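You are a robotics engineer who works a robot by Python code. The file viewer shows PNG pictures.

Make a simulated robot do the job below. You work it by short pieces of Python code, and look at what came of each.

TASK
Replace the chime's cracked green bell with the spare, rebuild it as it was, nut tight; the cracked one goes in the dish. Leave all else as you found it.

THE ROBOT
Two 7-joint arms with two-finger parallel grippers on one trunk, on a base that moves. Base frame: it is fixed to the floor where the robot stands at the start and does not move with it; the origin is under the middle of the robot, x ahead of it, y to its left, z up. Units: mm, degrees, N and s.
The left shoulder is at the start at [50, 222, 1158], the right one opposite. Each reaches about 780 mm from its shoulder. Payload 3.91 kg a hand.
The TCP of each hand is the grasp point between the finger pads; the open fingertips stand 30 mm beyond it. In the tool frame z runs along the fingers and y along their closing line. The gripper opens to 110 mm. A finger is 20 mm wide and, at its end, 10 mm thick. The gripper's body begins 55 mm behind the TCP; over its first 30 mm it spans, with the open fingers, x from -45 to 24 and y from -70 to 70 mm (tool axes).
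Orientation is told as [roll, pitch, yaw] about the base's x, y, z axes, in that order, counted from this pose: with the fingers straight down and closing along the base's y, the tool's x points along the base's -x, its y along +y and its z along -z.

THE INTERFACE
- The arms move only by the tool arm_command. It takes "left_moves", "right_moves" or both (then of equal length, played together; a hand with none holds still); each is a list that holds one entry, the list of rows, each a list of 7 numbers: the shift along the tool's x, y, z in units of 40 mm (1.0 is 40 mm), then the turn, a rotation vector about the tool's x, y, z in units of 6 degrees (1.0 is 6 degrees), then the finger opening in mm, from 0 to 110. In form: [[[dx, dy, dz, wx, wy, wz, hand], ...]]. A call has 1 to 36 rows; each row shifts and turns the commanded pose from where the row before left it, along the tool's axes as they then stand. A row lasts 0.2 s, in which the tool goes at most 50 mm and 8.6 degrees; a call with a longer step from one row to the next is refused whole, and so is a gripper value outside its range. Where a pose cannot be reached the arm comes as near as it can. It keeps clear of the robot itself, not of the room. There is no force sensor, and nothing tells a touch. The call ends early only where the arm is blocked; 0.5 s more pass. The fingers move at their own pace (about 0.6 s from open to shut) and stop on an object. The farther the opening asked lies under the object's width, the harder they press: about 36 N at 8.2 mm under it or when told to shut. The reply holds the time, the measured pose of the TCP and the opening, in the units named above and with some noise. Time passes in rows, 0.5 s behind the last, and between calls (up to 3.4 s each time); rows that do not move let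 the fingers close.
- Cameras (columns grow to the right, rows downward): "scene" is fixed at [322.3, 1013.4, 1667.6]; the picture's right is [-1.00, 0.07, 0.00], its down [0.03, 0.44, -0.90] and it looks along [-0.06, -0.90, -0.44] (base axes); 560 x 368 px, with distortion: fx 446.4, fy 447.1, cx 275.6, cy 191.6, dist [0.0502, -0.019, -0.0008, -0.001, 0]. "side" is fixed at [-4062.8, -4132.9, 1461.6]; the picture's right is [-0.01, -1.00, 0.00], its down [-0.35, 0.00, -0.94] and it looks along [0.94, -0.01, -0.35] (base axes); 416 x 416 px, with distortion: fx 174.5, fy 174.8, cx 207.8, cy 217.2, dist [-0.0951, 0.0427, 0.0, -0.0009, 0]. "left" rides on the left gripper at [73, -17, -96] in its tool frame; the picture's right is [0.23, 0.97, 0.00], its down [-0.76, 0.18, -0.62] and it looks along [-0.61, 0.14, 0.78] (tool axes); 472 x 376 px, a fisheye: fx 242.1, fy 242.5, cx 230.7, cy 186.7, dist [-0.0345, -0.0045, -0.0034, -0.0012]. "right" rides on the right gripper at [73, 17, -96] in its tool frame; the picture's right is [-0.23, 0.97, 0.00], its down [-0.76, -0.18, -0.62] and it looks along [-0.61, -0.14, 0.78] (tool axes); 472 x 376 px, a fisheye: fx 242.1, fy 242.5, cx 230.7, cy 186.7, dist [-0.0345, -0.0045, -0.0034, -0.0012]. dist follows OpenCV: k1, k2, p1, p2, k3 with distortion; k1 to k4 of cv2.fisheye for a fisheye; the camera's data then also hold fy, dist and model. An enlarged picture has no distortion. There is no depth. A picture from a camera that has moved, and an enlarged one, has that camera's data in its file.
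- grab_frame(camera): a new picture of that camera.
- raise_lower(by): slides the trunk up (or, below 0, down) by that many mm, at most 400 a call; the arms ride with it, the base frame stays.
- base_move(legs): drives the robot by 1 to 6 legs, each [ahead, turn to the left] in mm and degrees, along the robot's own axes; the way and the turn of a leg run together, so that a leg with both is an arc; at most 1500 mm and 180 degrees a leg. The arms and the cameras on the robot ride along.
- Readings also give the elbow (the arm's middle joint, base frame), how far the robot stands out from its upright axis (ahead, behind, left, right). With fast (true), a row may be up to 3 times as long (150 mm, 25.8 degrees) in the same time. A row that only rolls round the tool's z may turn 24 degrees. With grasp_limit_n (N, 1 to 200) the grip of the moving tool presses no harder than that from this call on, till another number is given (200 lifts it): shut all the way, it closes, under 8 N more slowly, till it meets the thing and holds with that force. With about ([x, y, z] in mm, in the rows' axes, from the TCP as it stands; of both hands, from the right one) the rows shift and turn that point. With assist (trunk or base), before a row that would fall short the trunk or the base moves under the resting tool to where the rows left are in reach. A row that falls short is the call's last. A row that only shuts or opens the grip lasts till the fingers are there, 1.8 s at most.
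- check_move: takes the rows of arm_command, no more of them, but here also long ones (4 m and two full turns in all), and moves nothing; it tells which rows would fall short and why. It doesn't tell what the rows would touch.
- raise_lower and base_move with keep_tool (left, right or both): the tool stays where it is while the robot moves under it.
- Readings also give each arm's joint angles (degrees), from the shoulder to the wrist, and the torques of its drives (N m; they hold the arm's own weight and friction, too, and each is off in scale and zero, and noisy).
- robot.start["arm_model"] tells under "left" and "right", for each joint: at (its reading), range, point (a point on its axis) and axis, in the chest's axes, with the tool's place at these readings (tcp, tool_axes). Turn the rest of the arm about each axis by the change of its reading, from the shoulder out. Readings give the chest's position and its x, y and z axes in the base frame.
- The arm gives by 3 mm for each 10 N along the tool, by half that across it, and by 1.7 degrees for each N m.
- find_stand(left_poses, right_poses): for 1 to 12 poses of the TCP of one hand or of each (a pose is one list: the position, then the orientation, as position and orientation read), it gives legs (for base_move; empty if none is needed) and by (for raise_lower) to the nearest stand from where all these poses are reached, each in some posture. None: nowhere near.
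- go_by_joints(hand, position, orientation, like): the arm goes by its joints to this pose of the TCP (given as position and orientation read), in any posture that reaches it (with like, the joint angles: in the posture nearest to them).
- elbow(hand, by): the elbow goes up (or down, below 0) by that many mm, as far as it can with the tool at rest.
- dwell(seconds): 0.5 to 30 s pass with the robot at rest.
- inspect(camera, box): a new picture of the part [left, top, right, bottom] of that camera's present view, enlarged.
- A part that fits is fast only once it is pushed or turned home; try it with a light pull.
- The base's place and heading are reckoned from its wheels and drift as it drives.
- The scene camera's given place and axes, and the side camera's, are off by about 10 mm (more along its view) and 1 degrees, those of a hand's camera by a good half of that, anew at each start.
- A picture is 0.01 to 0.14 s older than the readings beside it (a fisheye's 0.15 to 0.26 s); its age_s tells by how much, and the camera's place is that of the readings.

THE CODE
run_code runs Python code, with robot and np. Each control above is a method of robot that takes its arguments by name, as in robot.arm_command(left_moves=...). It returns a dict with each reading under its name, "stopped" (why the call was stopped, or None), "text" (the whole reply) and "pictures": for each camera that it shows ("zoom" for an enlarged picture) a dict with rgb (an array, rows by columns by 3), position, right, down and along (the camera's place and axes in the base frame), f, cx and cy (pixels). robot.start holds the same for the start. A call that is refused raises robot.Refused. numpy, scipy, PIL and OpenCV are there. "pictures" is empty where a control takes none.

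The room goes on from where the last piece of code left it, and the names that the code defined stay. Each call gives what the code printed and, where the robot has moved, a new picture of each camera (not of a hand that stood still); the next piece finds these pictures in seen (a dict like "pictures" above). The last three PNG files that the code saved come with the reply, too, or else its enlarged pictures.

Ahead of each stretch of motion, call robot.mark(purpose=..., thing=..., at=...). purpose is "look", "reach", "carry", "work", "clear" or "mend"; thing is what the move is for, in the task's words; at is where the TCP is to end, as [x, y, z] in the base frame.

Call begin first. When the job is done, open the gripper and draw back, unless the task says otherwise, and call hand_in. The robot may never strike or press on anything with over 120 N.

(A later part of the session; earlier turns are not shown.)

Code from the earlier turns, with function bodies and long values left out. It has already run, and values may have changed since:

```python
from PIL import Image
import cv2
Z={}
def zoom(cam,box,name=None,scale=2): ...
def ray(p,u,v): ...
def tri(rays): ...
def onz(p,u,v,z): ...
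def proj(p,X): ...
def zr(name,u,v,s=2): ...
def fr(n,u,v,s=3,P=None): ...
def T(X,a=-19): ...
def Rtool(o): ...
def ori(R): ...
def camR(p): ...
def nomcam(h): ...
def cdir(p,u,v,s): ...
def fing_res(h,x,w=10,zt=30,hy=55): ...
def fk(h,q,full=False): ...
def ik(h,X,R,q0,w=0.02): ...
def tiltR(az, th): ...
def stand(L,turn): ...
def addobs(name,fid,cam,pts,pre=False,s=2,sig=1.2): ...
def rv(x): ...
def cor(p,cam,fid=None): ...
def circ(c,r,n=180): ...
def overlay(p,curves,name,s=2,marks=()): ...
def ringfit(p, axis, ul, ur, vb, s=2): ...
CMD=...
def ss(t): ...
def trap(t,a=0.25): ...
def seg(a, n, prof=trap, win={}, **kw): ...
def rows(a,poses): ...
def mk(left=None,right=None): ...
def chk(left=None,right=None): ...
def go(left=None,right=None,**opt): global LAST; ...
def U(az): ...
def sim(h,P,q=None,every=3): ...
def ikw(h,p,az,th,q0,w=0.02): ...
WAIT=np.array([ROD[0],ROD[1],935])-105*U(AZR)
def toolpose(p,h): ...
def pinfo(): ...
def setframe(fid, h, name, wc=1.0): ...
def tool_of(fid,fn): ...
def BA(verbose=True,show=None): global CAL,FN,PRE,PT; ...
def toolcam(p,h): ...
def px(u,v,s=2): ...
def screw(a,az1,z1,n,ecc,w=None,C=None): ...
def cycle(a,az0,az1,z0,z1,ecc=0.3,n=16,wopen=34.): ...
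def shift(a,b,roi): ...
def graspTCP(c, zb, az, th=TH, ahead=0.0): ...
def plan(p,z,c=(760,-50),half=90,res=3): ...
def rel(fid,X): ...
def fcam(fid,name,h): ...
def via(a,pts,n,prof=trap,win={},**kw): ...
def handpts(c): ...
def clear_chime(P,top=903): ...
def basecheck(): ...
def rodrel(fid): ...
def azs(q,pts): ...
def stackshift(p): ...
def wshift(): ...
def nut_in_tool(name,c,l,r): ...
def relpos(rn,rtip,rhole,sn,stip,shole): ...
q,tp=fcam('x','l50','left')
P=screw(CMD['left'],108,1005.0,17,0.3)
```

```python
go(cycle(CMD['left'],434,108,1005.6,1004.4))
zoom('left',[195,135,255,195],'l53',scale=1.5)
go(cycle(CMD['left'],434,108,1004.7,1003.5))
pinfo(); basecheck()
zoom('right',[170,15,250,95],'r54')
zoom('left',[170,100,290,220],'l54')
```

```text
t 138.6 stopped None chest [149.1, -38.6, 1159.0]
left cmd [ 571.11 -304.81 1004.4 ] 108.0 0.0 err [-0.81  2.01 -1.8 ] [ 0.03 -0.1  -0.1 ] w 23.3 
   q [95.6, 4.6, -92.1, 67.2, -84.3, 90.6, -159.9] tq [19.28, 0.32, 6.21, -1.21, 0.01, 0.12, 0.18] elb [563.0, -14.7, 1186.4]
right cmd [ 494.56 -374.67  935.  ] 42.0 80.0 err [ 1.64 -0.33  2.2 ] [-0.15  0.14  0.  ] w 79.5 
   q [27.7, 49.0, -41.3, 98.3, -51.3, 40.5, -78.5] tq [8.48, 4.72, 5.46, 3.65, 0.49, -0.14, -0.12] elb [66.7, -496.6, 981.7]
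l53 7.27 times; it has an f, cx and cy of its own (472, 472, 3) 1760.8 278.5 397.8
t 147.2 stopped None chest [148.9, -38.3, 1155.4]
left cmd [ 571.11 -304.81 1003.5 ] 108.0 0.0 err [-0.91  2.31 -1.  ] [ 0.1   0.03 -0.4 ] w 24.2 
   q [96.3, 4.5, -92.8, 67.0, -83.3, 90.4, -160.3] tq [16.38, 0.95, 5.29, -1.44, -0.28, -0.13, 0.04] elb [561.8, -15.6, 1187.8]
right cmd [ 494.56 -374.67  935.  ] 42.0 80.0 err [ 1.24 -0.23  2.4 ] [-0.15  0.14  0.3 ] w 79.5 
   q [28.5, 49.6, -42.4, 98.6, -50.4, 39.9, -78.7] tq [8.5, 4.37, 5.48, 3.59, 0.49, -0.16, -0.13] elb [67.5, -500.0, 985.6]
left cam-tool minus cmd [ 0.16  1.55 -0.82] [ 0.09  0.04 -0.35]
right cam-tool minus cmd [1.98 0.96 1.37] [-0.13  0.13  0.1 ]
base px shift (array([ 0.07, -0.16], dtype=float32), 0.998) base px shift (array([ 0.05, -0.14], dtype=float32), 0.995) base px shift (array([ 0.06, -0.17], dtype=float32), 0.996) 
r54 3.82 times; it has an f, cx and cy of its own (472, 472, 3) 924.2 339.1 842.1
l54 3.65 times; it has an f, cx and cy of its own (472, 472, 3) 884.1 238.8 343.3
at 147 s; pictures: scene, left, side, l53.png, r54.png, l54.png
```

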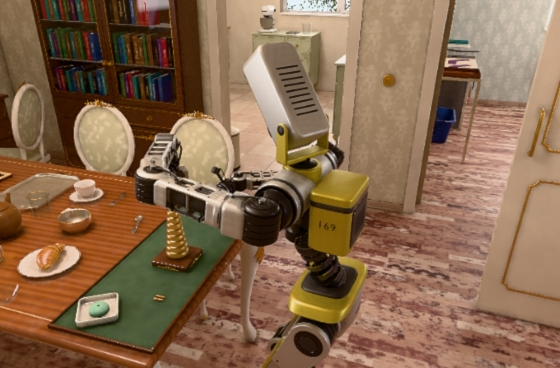

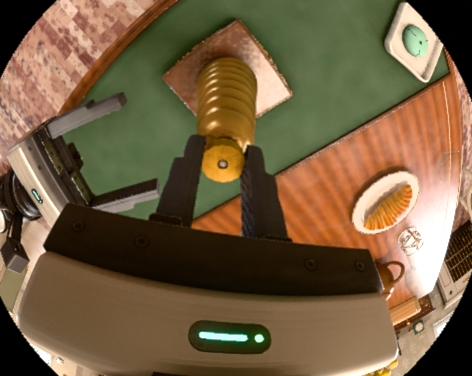

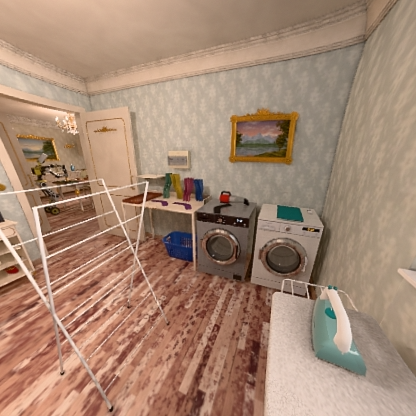

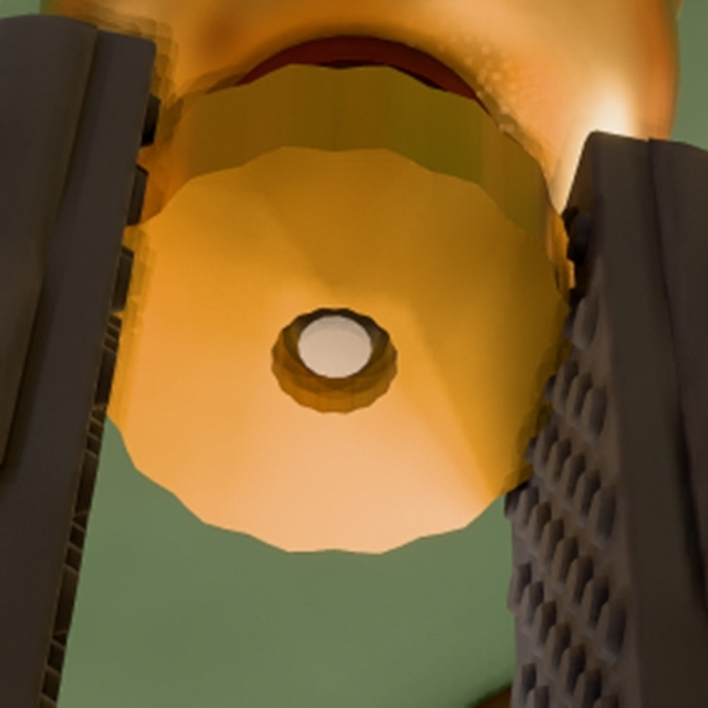

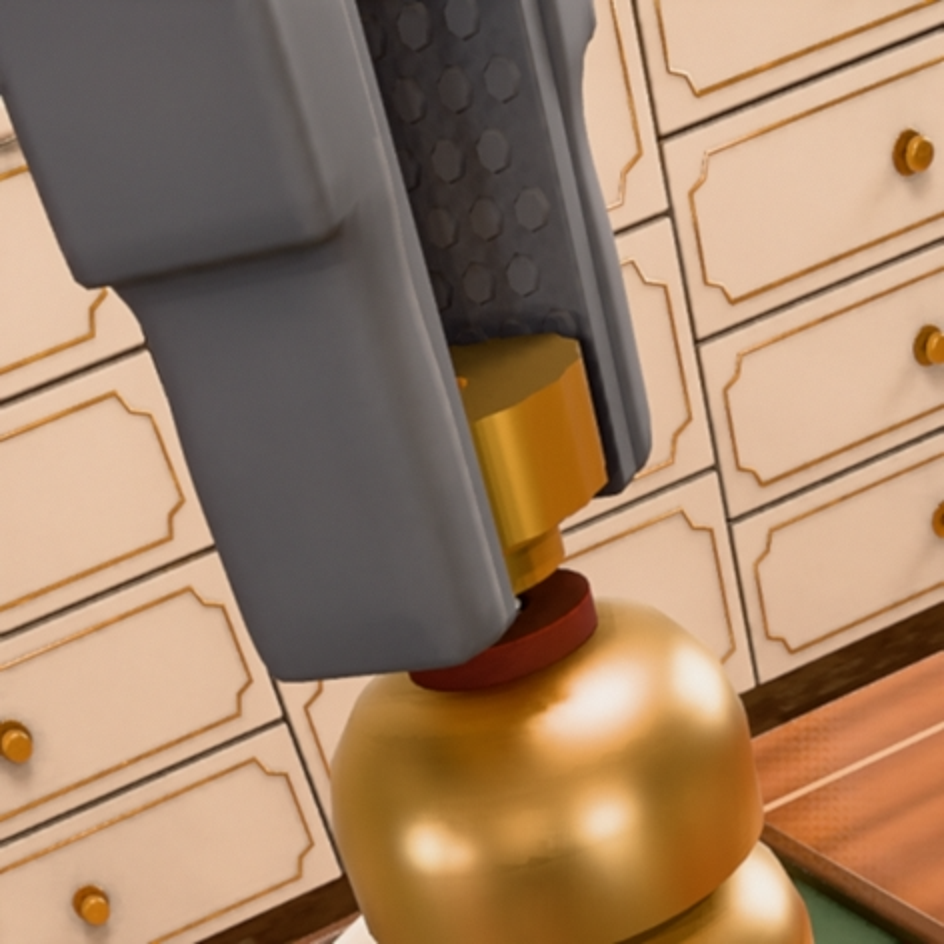

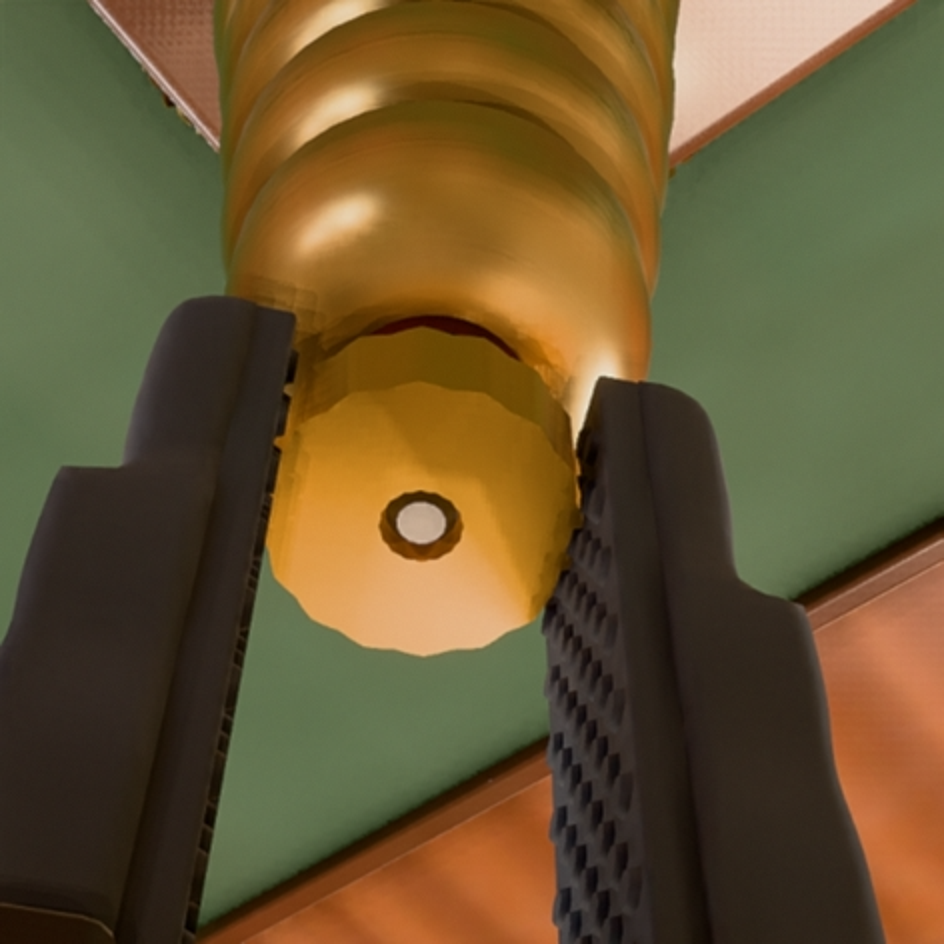

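```python
go(cycle(CMD['left'],434,108,1004.2,1003.0))
pinfo(); basecheck()
zoom('right',[170,15,250,95],'r55')
zoom('left',[170,100,290,220],'l55')
def gauge(name):
    im=cv2.resize(Z[name]['rgb'],None,fx=2,fy=2,interpolation=cv2.INTER_CUBIC); return im
Image.fromarray(np.hstack([cv2.resize(gauge(n)[460:590,355:485],None,fx=3,fy=3,interpolation=cv2.INTER_CUBIC) for n in ('l9','l10','l55','l54')])).save('gauge.png')
```

```text
t 155.3 stopped None chest [147.9, -38.5, 1161.6]
left cmd [ 571.11 -304.81 1003.  ] 108.0 0.0 err [-0.81  1.91 -0.4 ] [-0.03 -0.22 -0.1 ] w 24.8 
   q [95.4, 4.6, -92.3, 67.1, -84.5, 90.3, -159.7] tq [15.02, 0.3, 4.43, -0.23, 0.06, 0.0, 0.06] elb [561.8, -15.6, 1187.8]
right cmd [ 494.56 -374.67  935.  ] 42.0 80.0 err [ 1.44 -0.23  2.4 ] [-0.15  0.14  0.3 ] w 79.5 
   q [28.1, 49.2, -42.3, 98.0, -50.3, 40.1, -79.6] tq [8.49, 4.56, 5.48, 3.67, 0.49, -0.13, -0.14] elb [66.1, -499.4, 987.8]
left cam-tool minus cmd [ 0.2   1.25 -0.15] [-0.03 -0.02 -0.05]
right cam-tool minus cmd [2.08 0.96 1.37] [-0.14  0.13  0.11]
base px shift (array([ 0.07, -0.2 ], dtype=float32), 0.998) base px shift (array([ 0.04, -0.16], dtype=float32), 0.996) base px shift (array([ 0.04, -0.21], dtype=float32), 0.996) 
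r55 3.82 times; it has an f, cx and cy of its own (472, 472, 3) 924.2 339.1 842.1
l55 3.65 times; it has an f, cx and cy of its own (472, 472, 3) 884.1 238.8 343.3
at 155 s; pictures: scene, side, r55.png, l55.png, gauge.png
```

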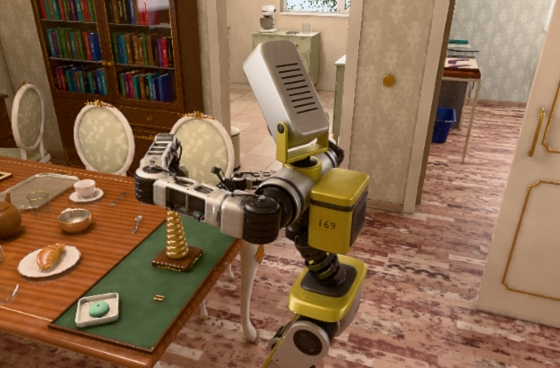

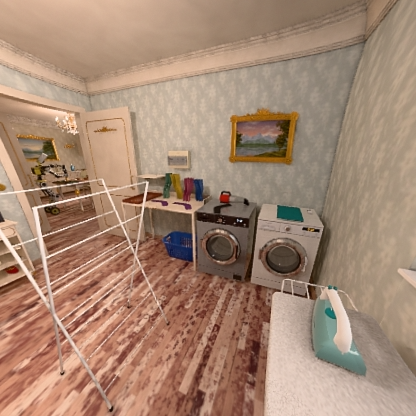

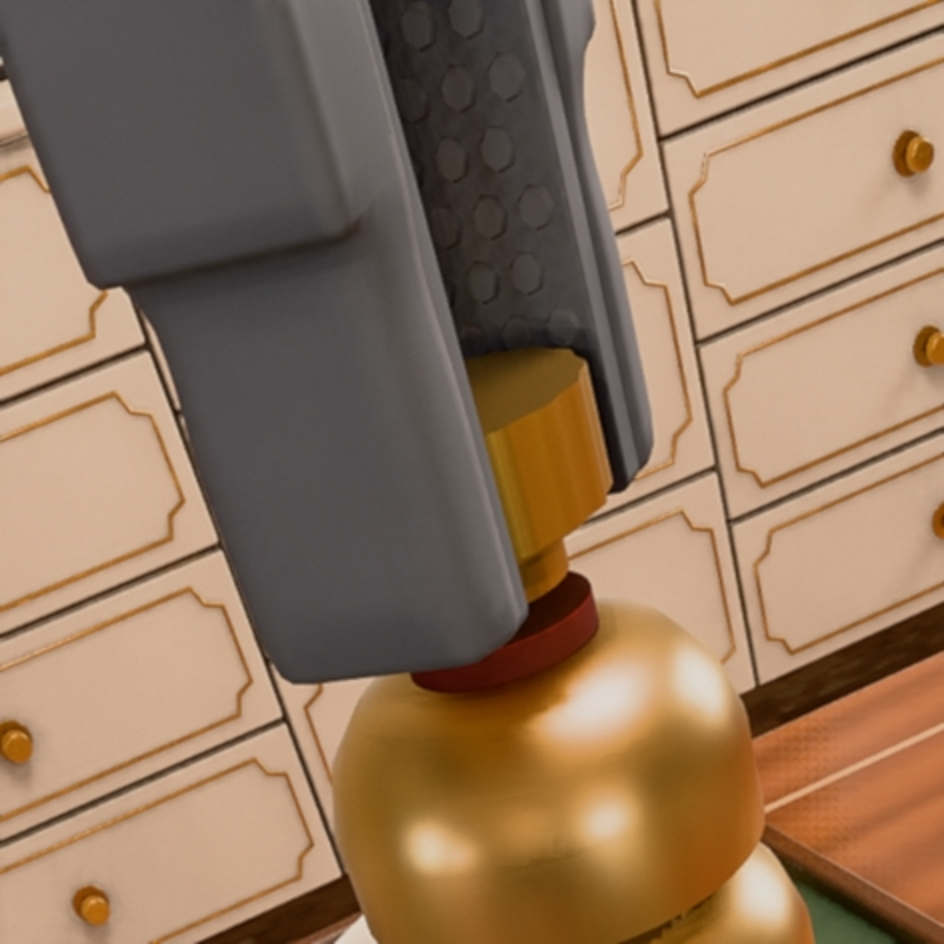

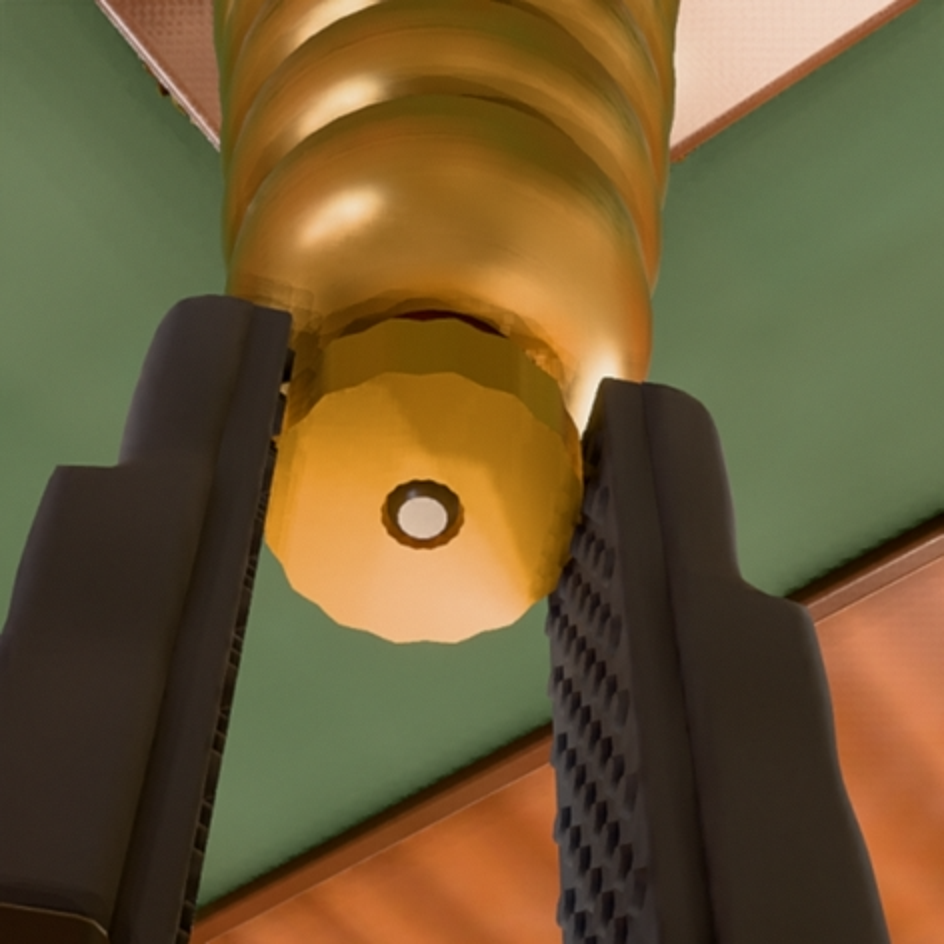

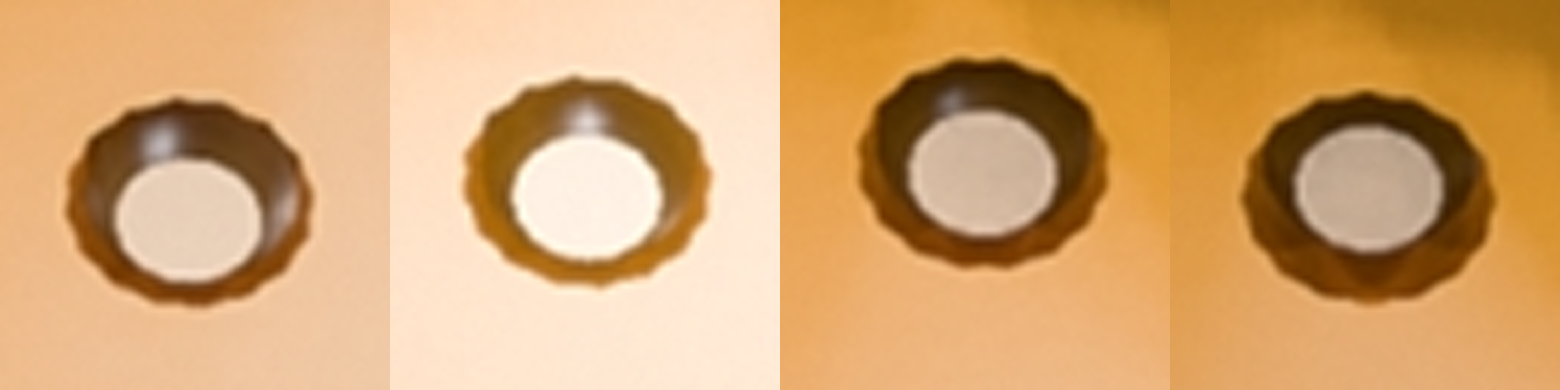

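```python
a=CMD['left']
P=[dict(a,w=34.)]; P+=screw(P[-1],360,1003.3,13,0.3); P+=[dict(P[-1],w=0.)]
P+=screw(P[-1],240,1002.9,7,0.3)
go(P); p0=zoom('left',[170,100,290,220],'l56')
go(screw(CMD['left'],220,1002.8,5,0.3))
pinfo(); basecheck()
zoom('left',[170,100,290,220],'l57')
zoom('right',[170,15,250,95],'r57')
```

```text
t 160.9 stopped None chest [148.8, -37.6, 1159.2]
left cmd [ 571.05 -305.36 1002.9 ] 240.0 0.0 err [-0.05  1.26 -2.2 ] [ 0.17 -0.1   0.2 ] w 23.8 
   q [98.9, 4.0, -97.8, 66.8, -79.1, 87.3, -28.1] tq [16.3, -0.22, 5.53, -1.85, -0.19, -0.5, 0.04] elb [559.1, -14.9, 1198.9]
right cmd [ 494.56 -374.67  935.  ] 42.0 80.0 err [ 1.44 -0.03  2.4 ] [-0.16  0.12  0.  ] w 79.5 
   q [28.3, 49.4, -42.3, 98.2, -50.3, 40.0, -79.2] tq [8.65, 4.63, 5.57, 3.72, 0.5, -0.14, -0.15] elb [68.9, -499.2, 986.1]
l56 3.65 times; it has an f, cx and cy of its own (472, 472, 3) 884.1 238.8 343.3
t 162.7 stopped None chest [148.9, -37.8, 1159.2]
left cmd [ 570.97 -305.29 1002.8 ] 220.0 0.0 err [-0.17  1.19 -2.2 ] [ 0.06 -0.08  0.2 ] w 23.7 
   q [98.2, 4.3, -96.7, 67.1, -80.1, 87.7, -47.9] tq [14.94, 0.13, 4.28, -1.0, -0.02, -0.2, -0.1] elb [561.1, -13.2, 1199.1]
right cmd [ 494.56 -374.67  935.  ] 42.0 80.0 err [ 1.44 -0.23  2.4 ] [-0.16  0.12  0.  ] w 79.5 
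   q [28.3, 49.4, -42.3, 98.2, -50.3, 40.0, -79.2] tq [8.55, 4.45, 5.54, 3.61, 0.49, -0.14, -0.13] elb [68.9, -499.2, 986.1]
left cam-tool minus cmd [ 0.09  2.59 -0.56] [ 0.1  -0.17  0.11]
right cam-tool minus cmd [2.17 0.98 1.37] [-0.13  0.14  0.11]
base px shift (array([ 0.06, -0.26], dtype=float32), 0.996) base px shift (array([ 0.03, -0.22], dtype=float32), 0.991) base px shift (array([ 0.01, -0.27], dtype=float32), 0.994) 
l57 3.65 times; it has an f, cx and cy of its own (472, 472, 3) 884.1 238.8 343.3
r57 3.82 times; it has an f, cx and cy of its own (472, 472, 3) 924.2 339.1 842.1
at 163 s; pictures: scene, left, side, l56.png, l57.png, r57.png
```

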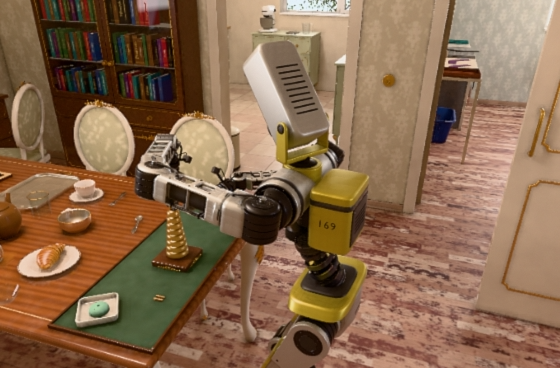

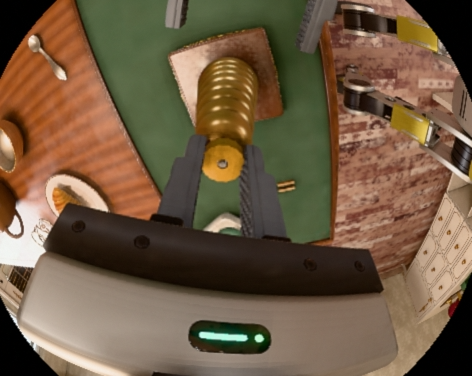

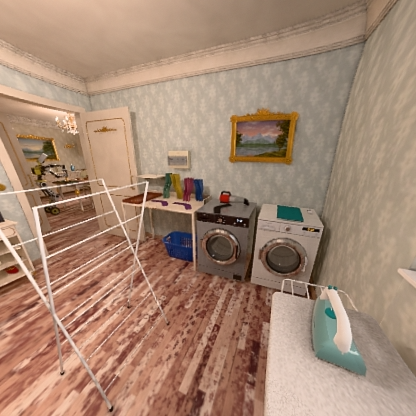

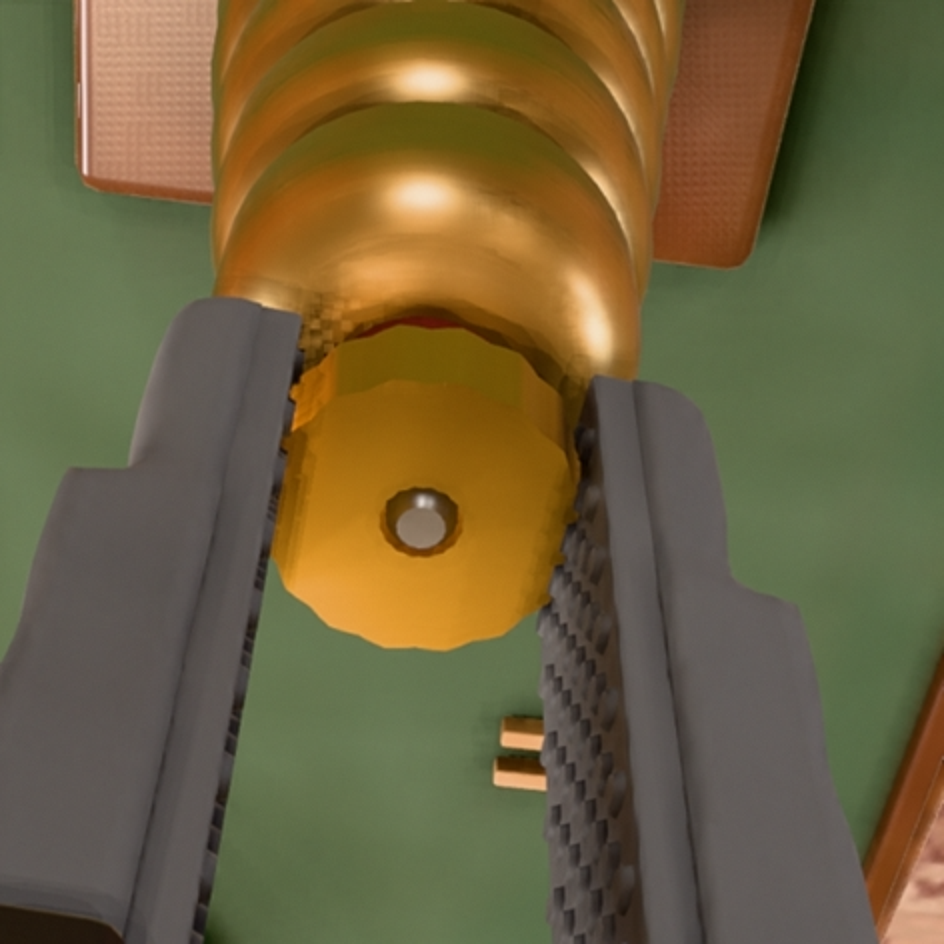

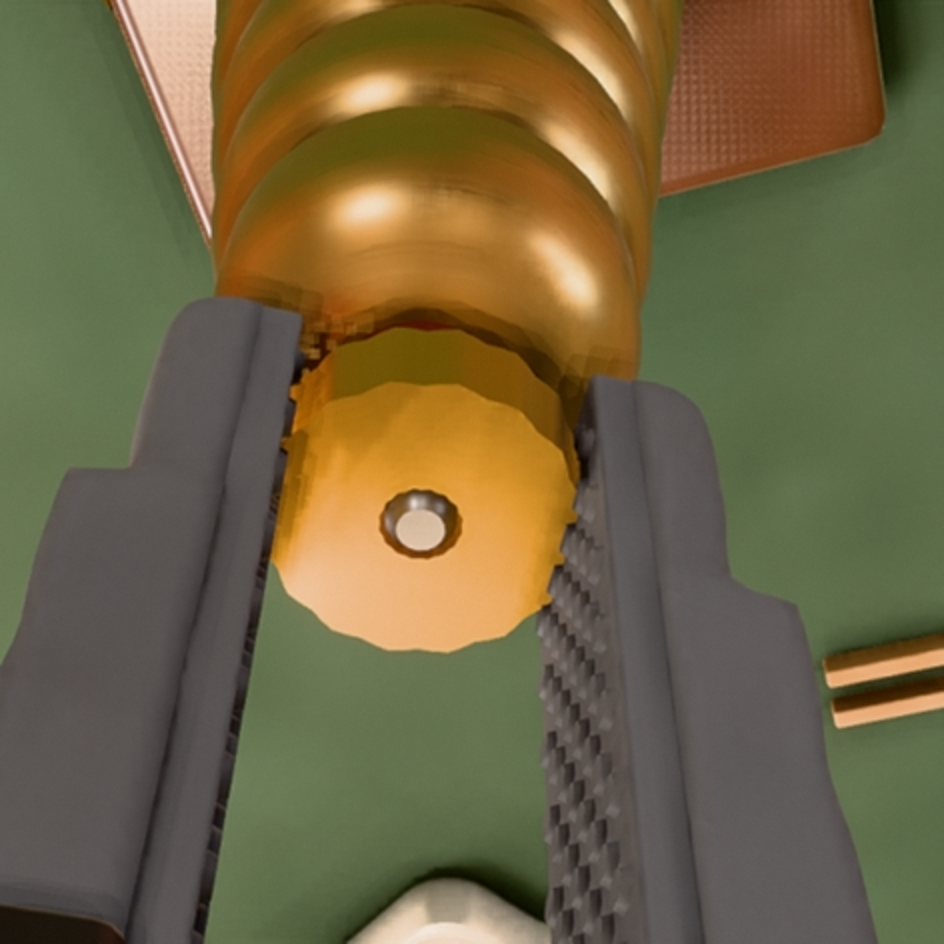

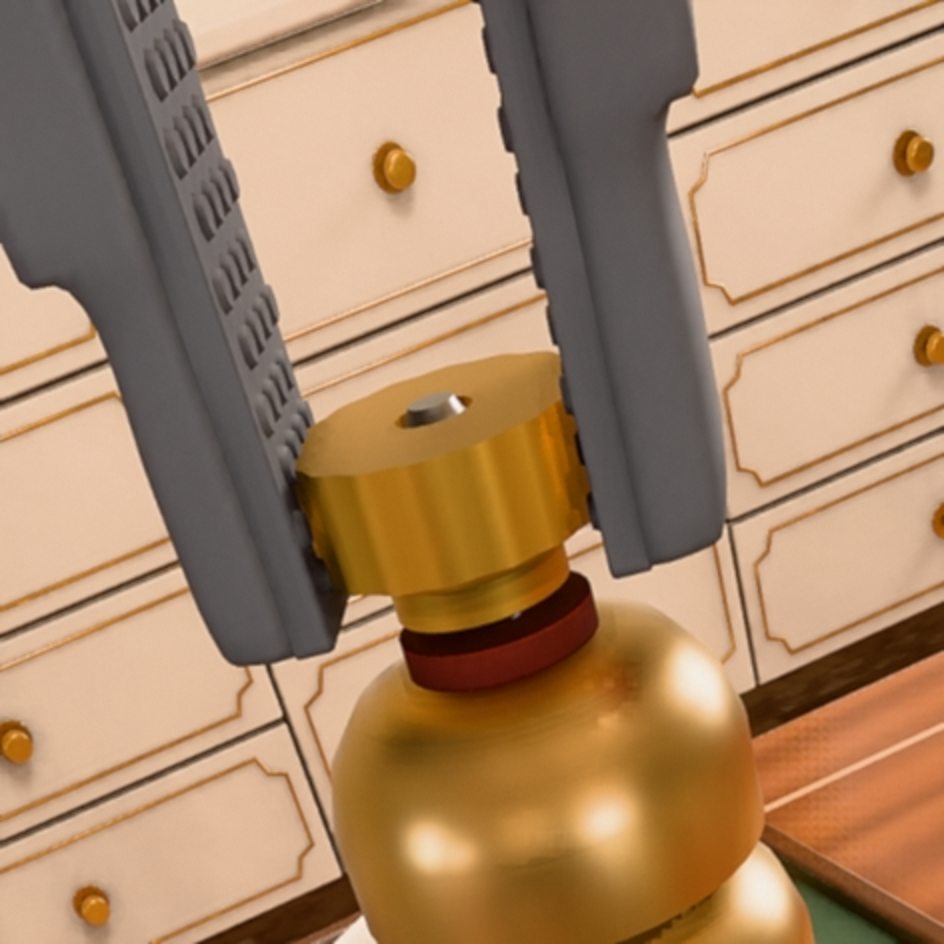

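```python
def lobes(name):
    # phase of the nut's 16 lobes in the hand's frame, from the far and near edges of its top face
    q=toolcam(Z[name],'left'); c=onz(q,*px(421,523),18.5); a=np.radians(np.r_[np.arange(-45,45,.5),np.arange(140,220,.5)])
    im=cv2.GaussianBlur(Z[name]['rgb'].astype(np.float32),(0,0),.6); rs=np.arange(12.0,14.4,.02); E=[]
    for t in a:
        uv=proj(q,c+np.c_[rs*np.cos(t),rs*np.sin(t),0*rs]).astype(np.float32)
        v=cv2.remap(im,uv[:,0][None],uv[:,1][None],cv2.INTER_CUBIC)[0]; g=np.linalg.norm(np.diff(v,axis=0),axis=1)**3; E.append((rs[:-1]*g).sum()/g.sum())
    A=np.c_[np.ones(len(a)),np.cos(a),np.sin(a),np.cos(16*a),np.sin(16*a)]; k=np.linalg.lstsq(A,np.array(E),rcond=None)[0]
    return round(np.degrees(np.arctan2(k[4],k[3]))/16,1),round(np.hypot(k[3],k[4]),2)
print(lobes('l56'),lobes('l57'))
go(screw(CMD['left'],208,1002.7,4,0.3))
pinfo(); basecheck()
zoom('left',[170,100,290,220],'l58'); print(lobes('l58'))
zoom('right',[170,15,250,95],'r58')
```

```text
(np.float64(1.8), np.float64(0.21)) (np.float64(0.9), np.float64(0.21))
t 163.9 stopped None chest [148.5, -37.4, 1159.2]
left cmd [ 570.94 -305.24 1002.7 ] 208.0 0.0 err [-0.34  1.04 -2.2 ] [0.18 0.09 0.6 ] w 24.2 
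   q [97.8, 4.1, -96.1, 66.7, -80.6, 88.2, -59.6] tq [15.56, 0.08, 4.65, -1.47, -0.49, -0.55, -0.43] elb [560.8, -14.9, 1197.2]
right cmd [ 494.56 -374.67  935.  ] 42.0 80.0 err [1.24 0.17 2.6 ] [-0.16  0.12  0.2 ] w 79.5 
   q [28.3, 49.4, -42.3, 98.2, -50.3, 40.0, -79.2] tq [8.63, 4.57, 5.6, 3.67, 0.51, -0.11, -0.12] elb [68.9, -499.2, 986.1]
left cam-tool minus cmd [-0.94  2.37 -1.91] [0.1 0.1 0.6]
right cam-tool minus cmd [1.89 1.35 1.57] [-0.15  0.11  0.12]
base px shift (array([-0.  , -0.26], dtype=float32), 0.995) base px shift (array([-0.01, -0.21], dtype=float32), 0.992) base px shift (array([-0.04, -0.24], dtype=float32), 0.994) 
l58 3.65 times; it has an f, cx and cy of its own (472, 472, 3) 884.1 238.8 343.3
(np.float64(-9.1), np.float64(0.21))
r58 3.82 times; it has an f, cx and cy of its own (472, 472, 3) 924.2 339.1 842.1
at 164 s; pictures: scene, left, side, l58.png, r58.png
```

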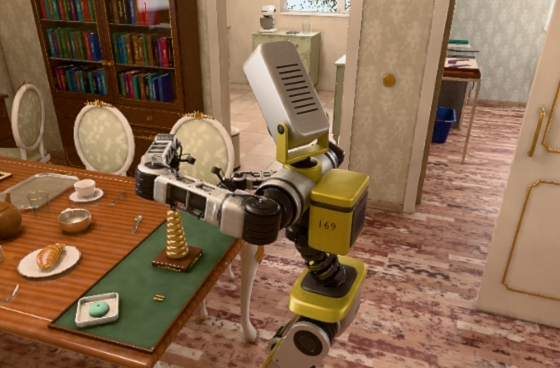

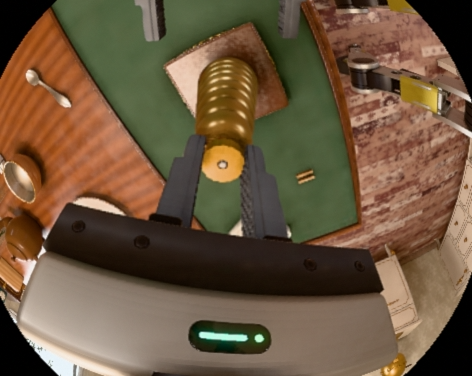

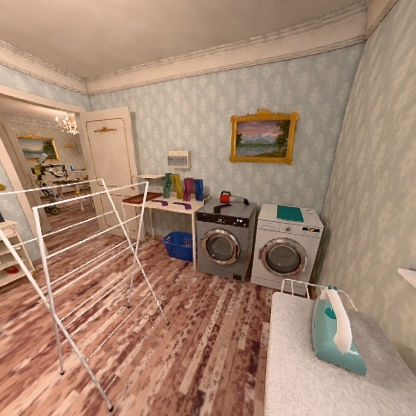

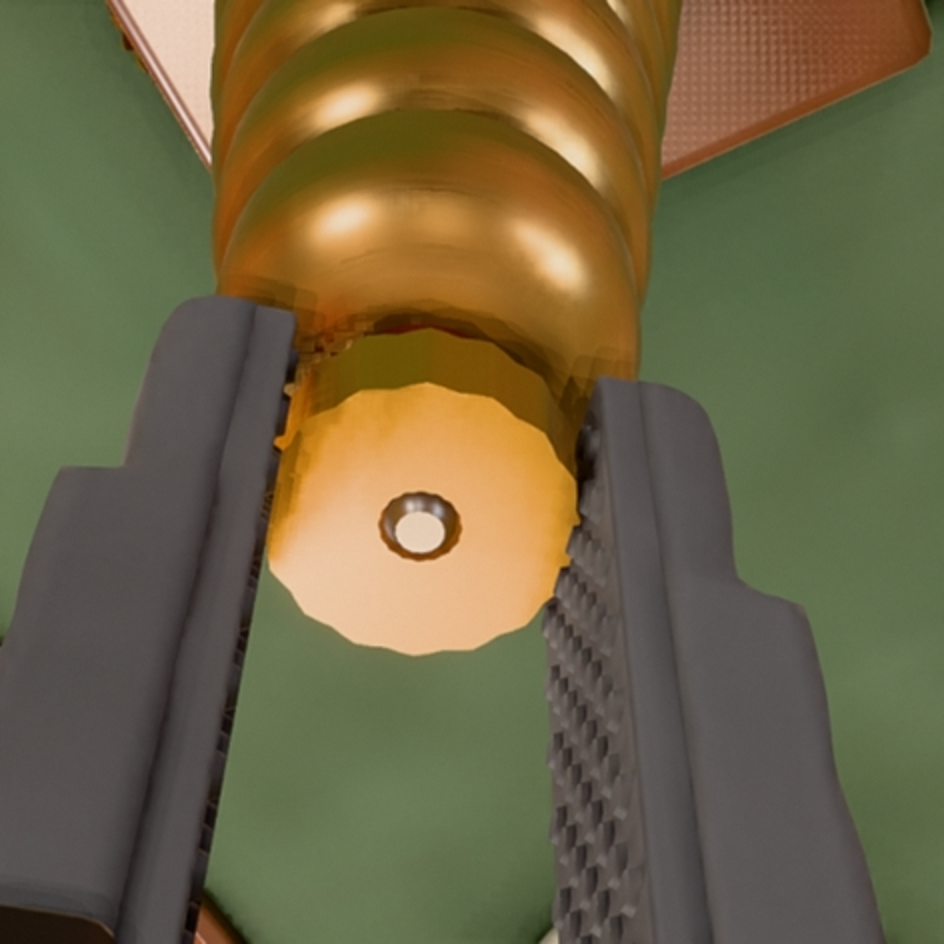

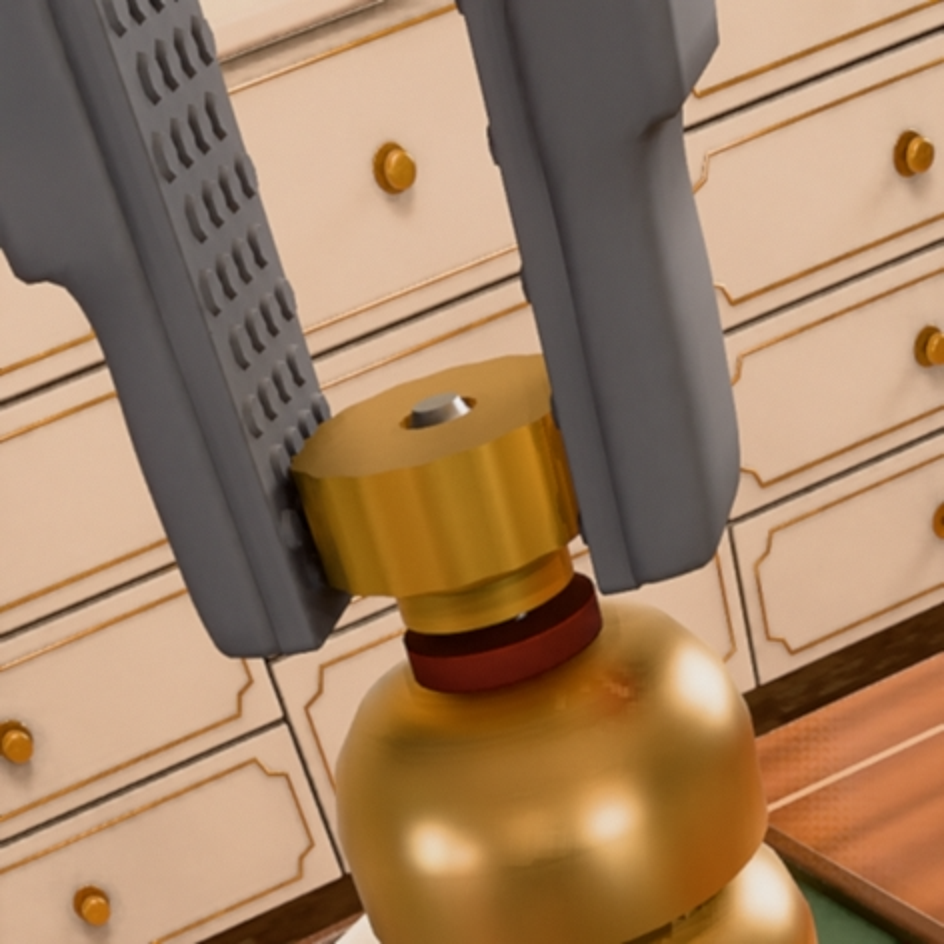

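```python
print('lobe phase, start vs now',(118-lobes('l9')[0])%22.5,(208.6-lobes('l58')[0])%22.5)
a=CMD['left']
PL=[dict(a,w=32.),dict(a,w=50.)]
END=np.array([490.,-150.,1120.])
PL+=seg(PL[-1],12,p=END,w=80,win=dict(z=(0,.75),xy=(.25,1)))
PR=[dict(CMD['right'])]*2+seg(CMD['right'],10,p=WAIT-75*U(42)+[0,0,45])
chk(PL,PR)
robot.mark(purpose='clear',thing='nut',at=END.tolist())
go(PL,PR); basecheck()
zoom('right',[150,30,300,230],'r59')
zoom('scene',[45,195,225,345],'s59')
zoom('scene',[155,198,195,248],'s60')
```

```text
lobe phase, start vs now 1.9000000000000057 15.199999999999989
left_moves 14 max step 31.086393532321203 0.0
right_moves 14 max step 11.6619037896906 0.0
every row is in reach
t 167.7 stopped None chest [149.7, -38.0, 1158.5]
left cmd [ 490. -150. 1120.] 208.0 0.0 err [-0.8  3.5 -2.7] [-0.26 -0.36  0.2 ] w 80.5 
   q [112.3, 30.2, -85.3, 110.9, -66.5, 97.5, -39.0] tq [11.82, -0.31, 4.57, -2.58, 0.09, -0.07, 0.1] elb [583.3, 121.3, 1260.3]
right cmd [ 438.82 -424.86  980.  ] 42.0 80.0 err [0.98 0.46 1.4 ] [-0.2   0.22  0.2 ] w 79.5 
   q [21.7, 62.3, -31.7, 103.6, -40.1, 46.2, -81.1] tq [7.6, 6.51, 5.96, 2.85, 0.57, -0.11, -0.13] elb [12.2, -517.1, 1026.7]
base px shift (array([-0.01, -0.28], dtype=float32), 0.994) base px shift (array([-0.07, -0.34], dtype=float32), 0.973) base px shift (array([-0.09, -0.3 ], dtype=float32), 0.99) 
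r59 1.94 times; it has an f, cx and cy of its own (472, 472, 3) 469.9 251.1 383.2
s59 2.48 times; it has an f, cx and cy of its own (369, 560, 3) 1106.6 624.2 -8.5
s60 7.42 times; it has an f, cx and cy of its own (369, 560, 3) 3312.3 1023.6 -47.6
at 168 s; pictures: scene, right, left, side, r59.png, s59.png, s60.png
```

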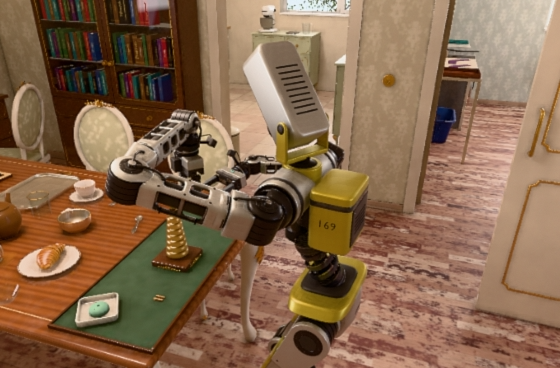

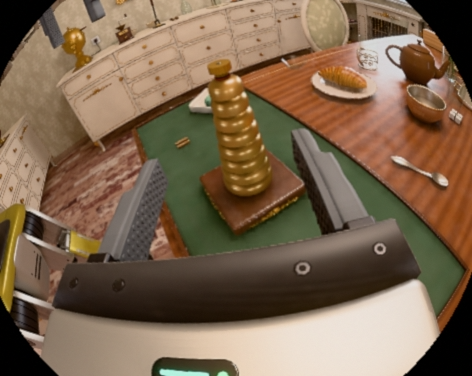

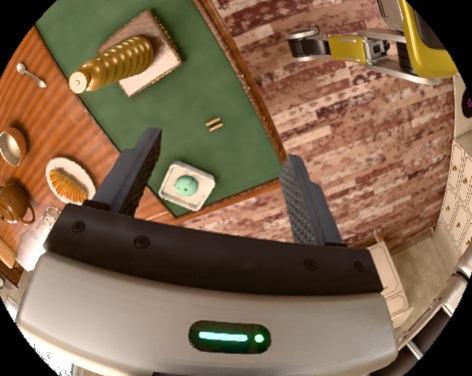

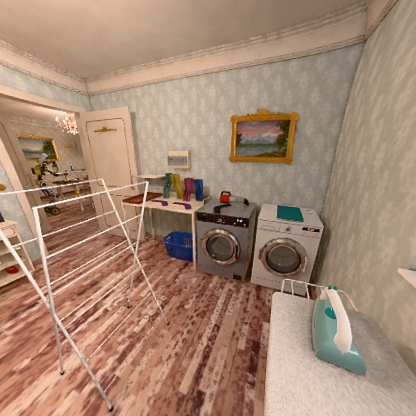

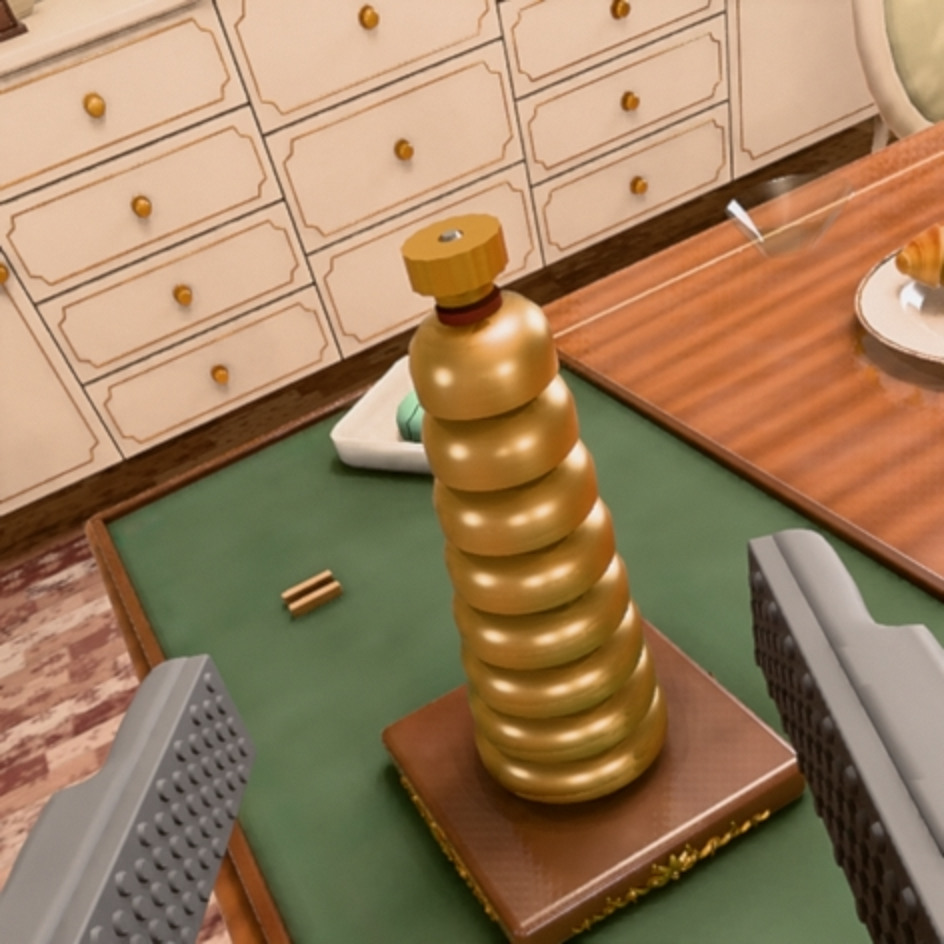

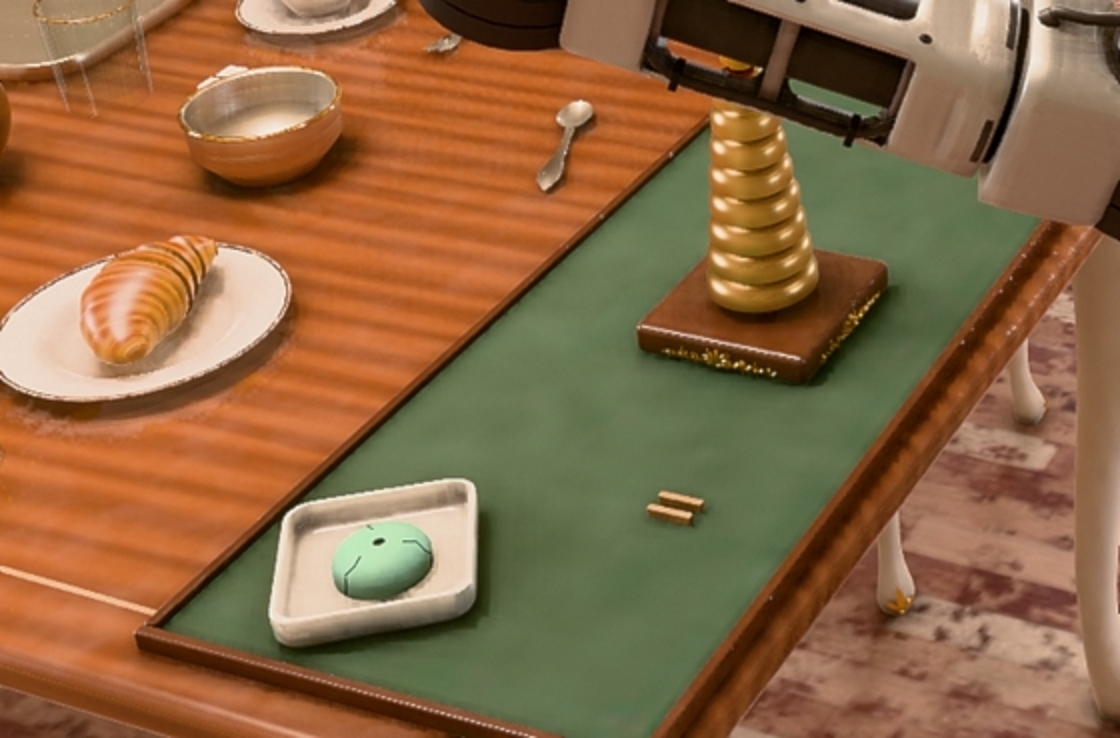

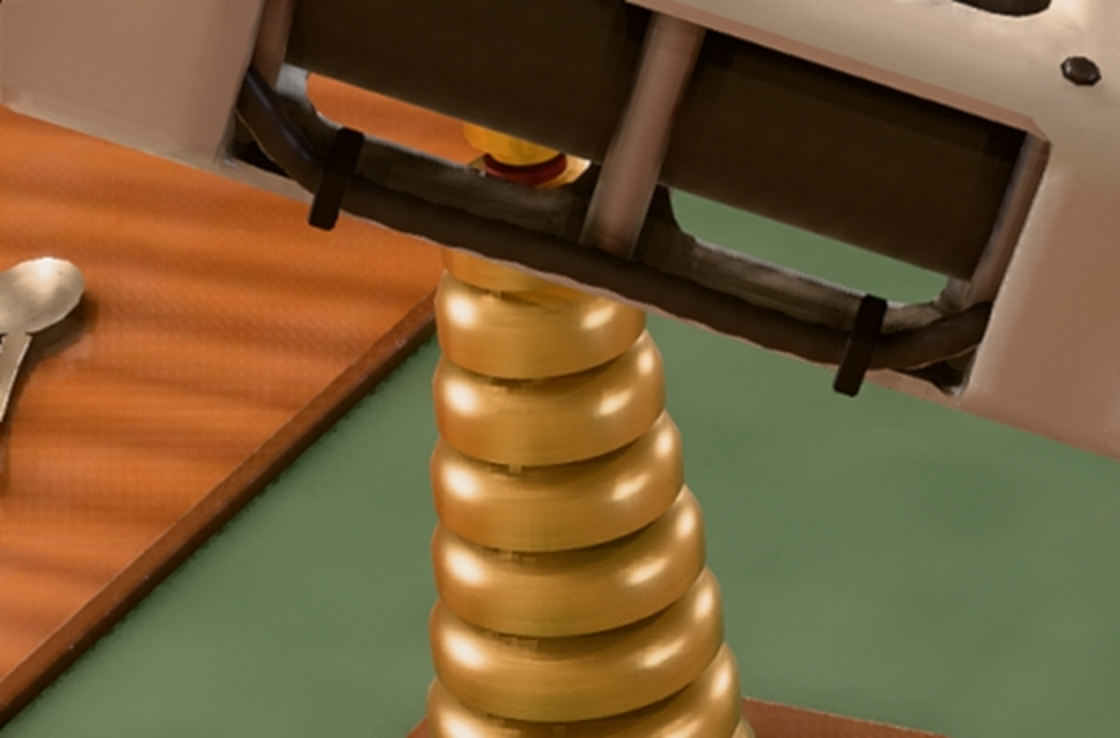

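Request:
hand_in()

```text
Handed in.
```

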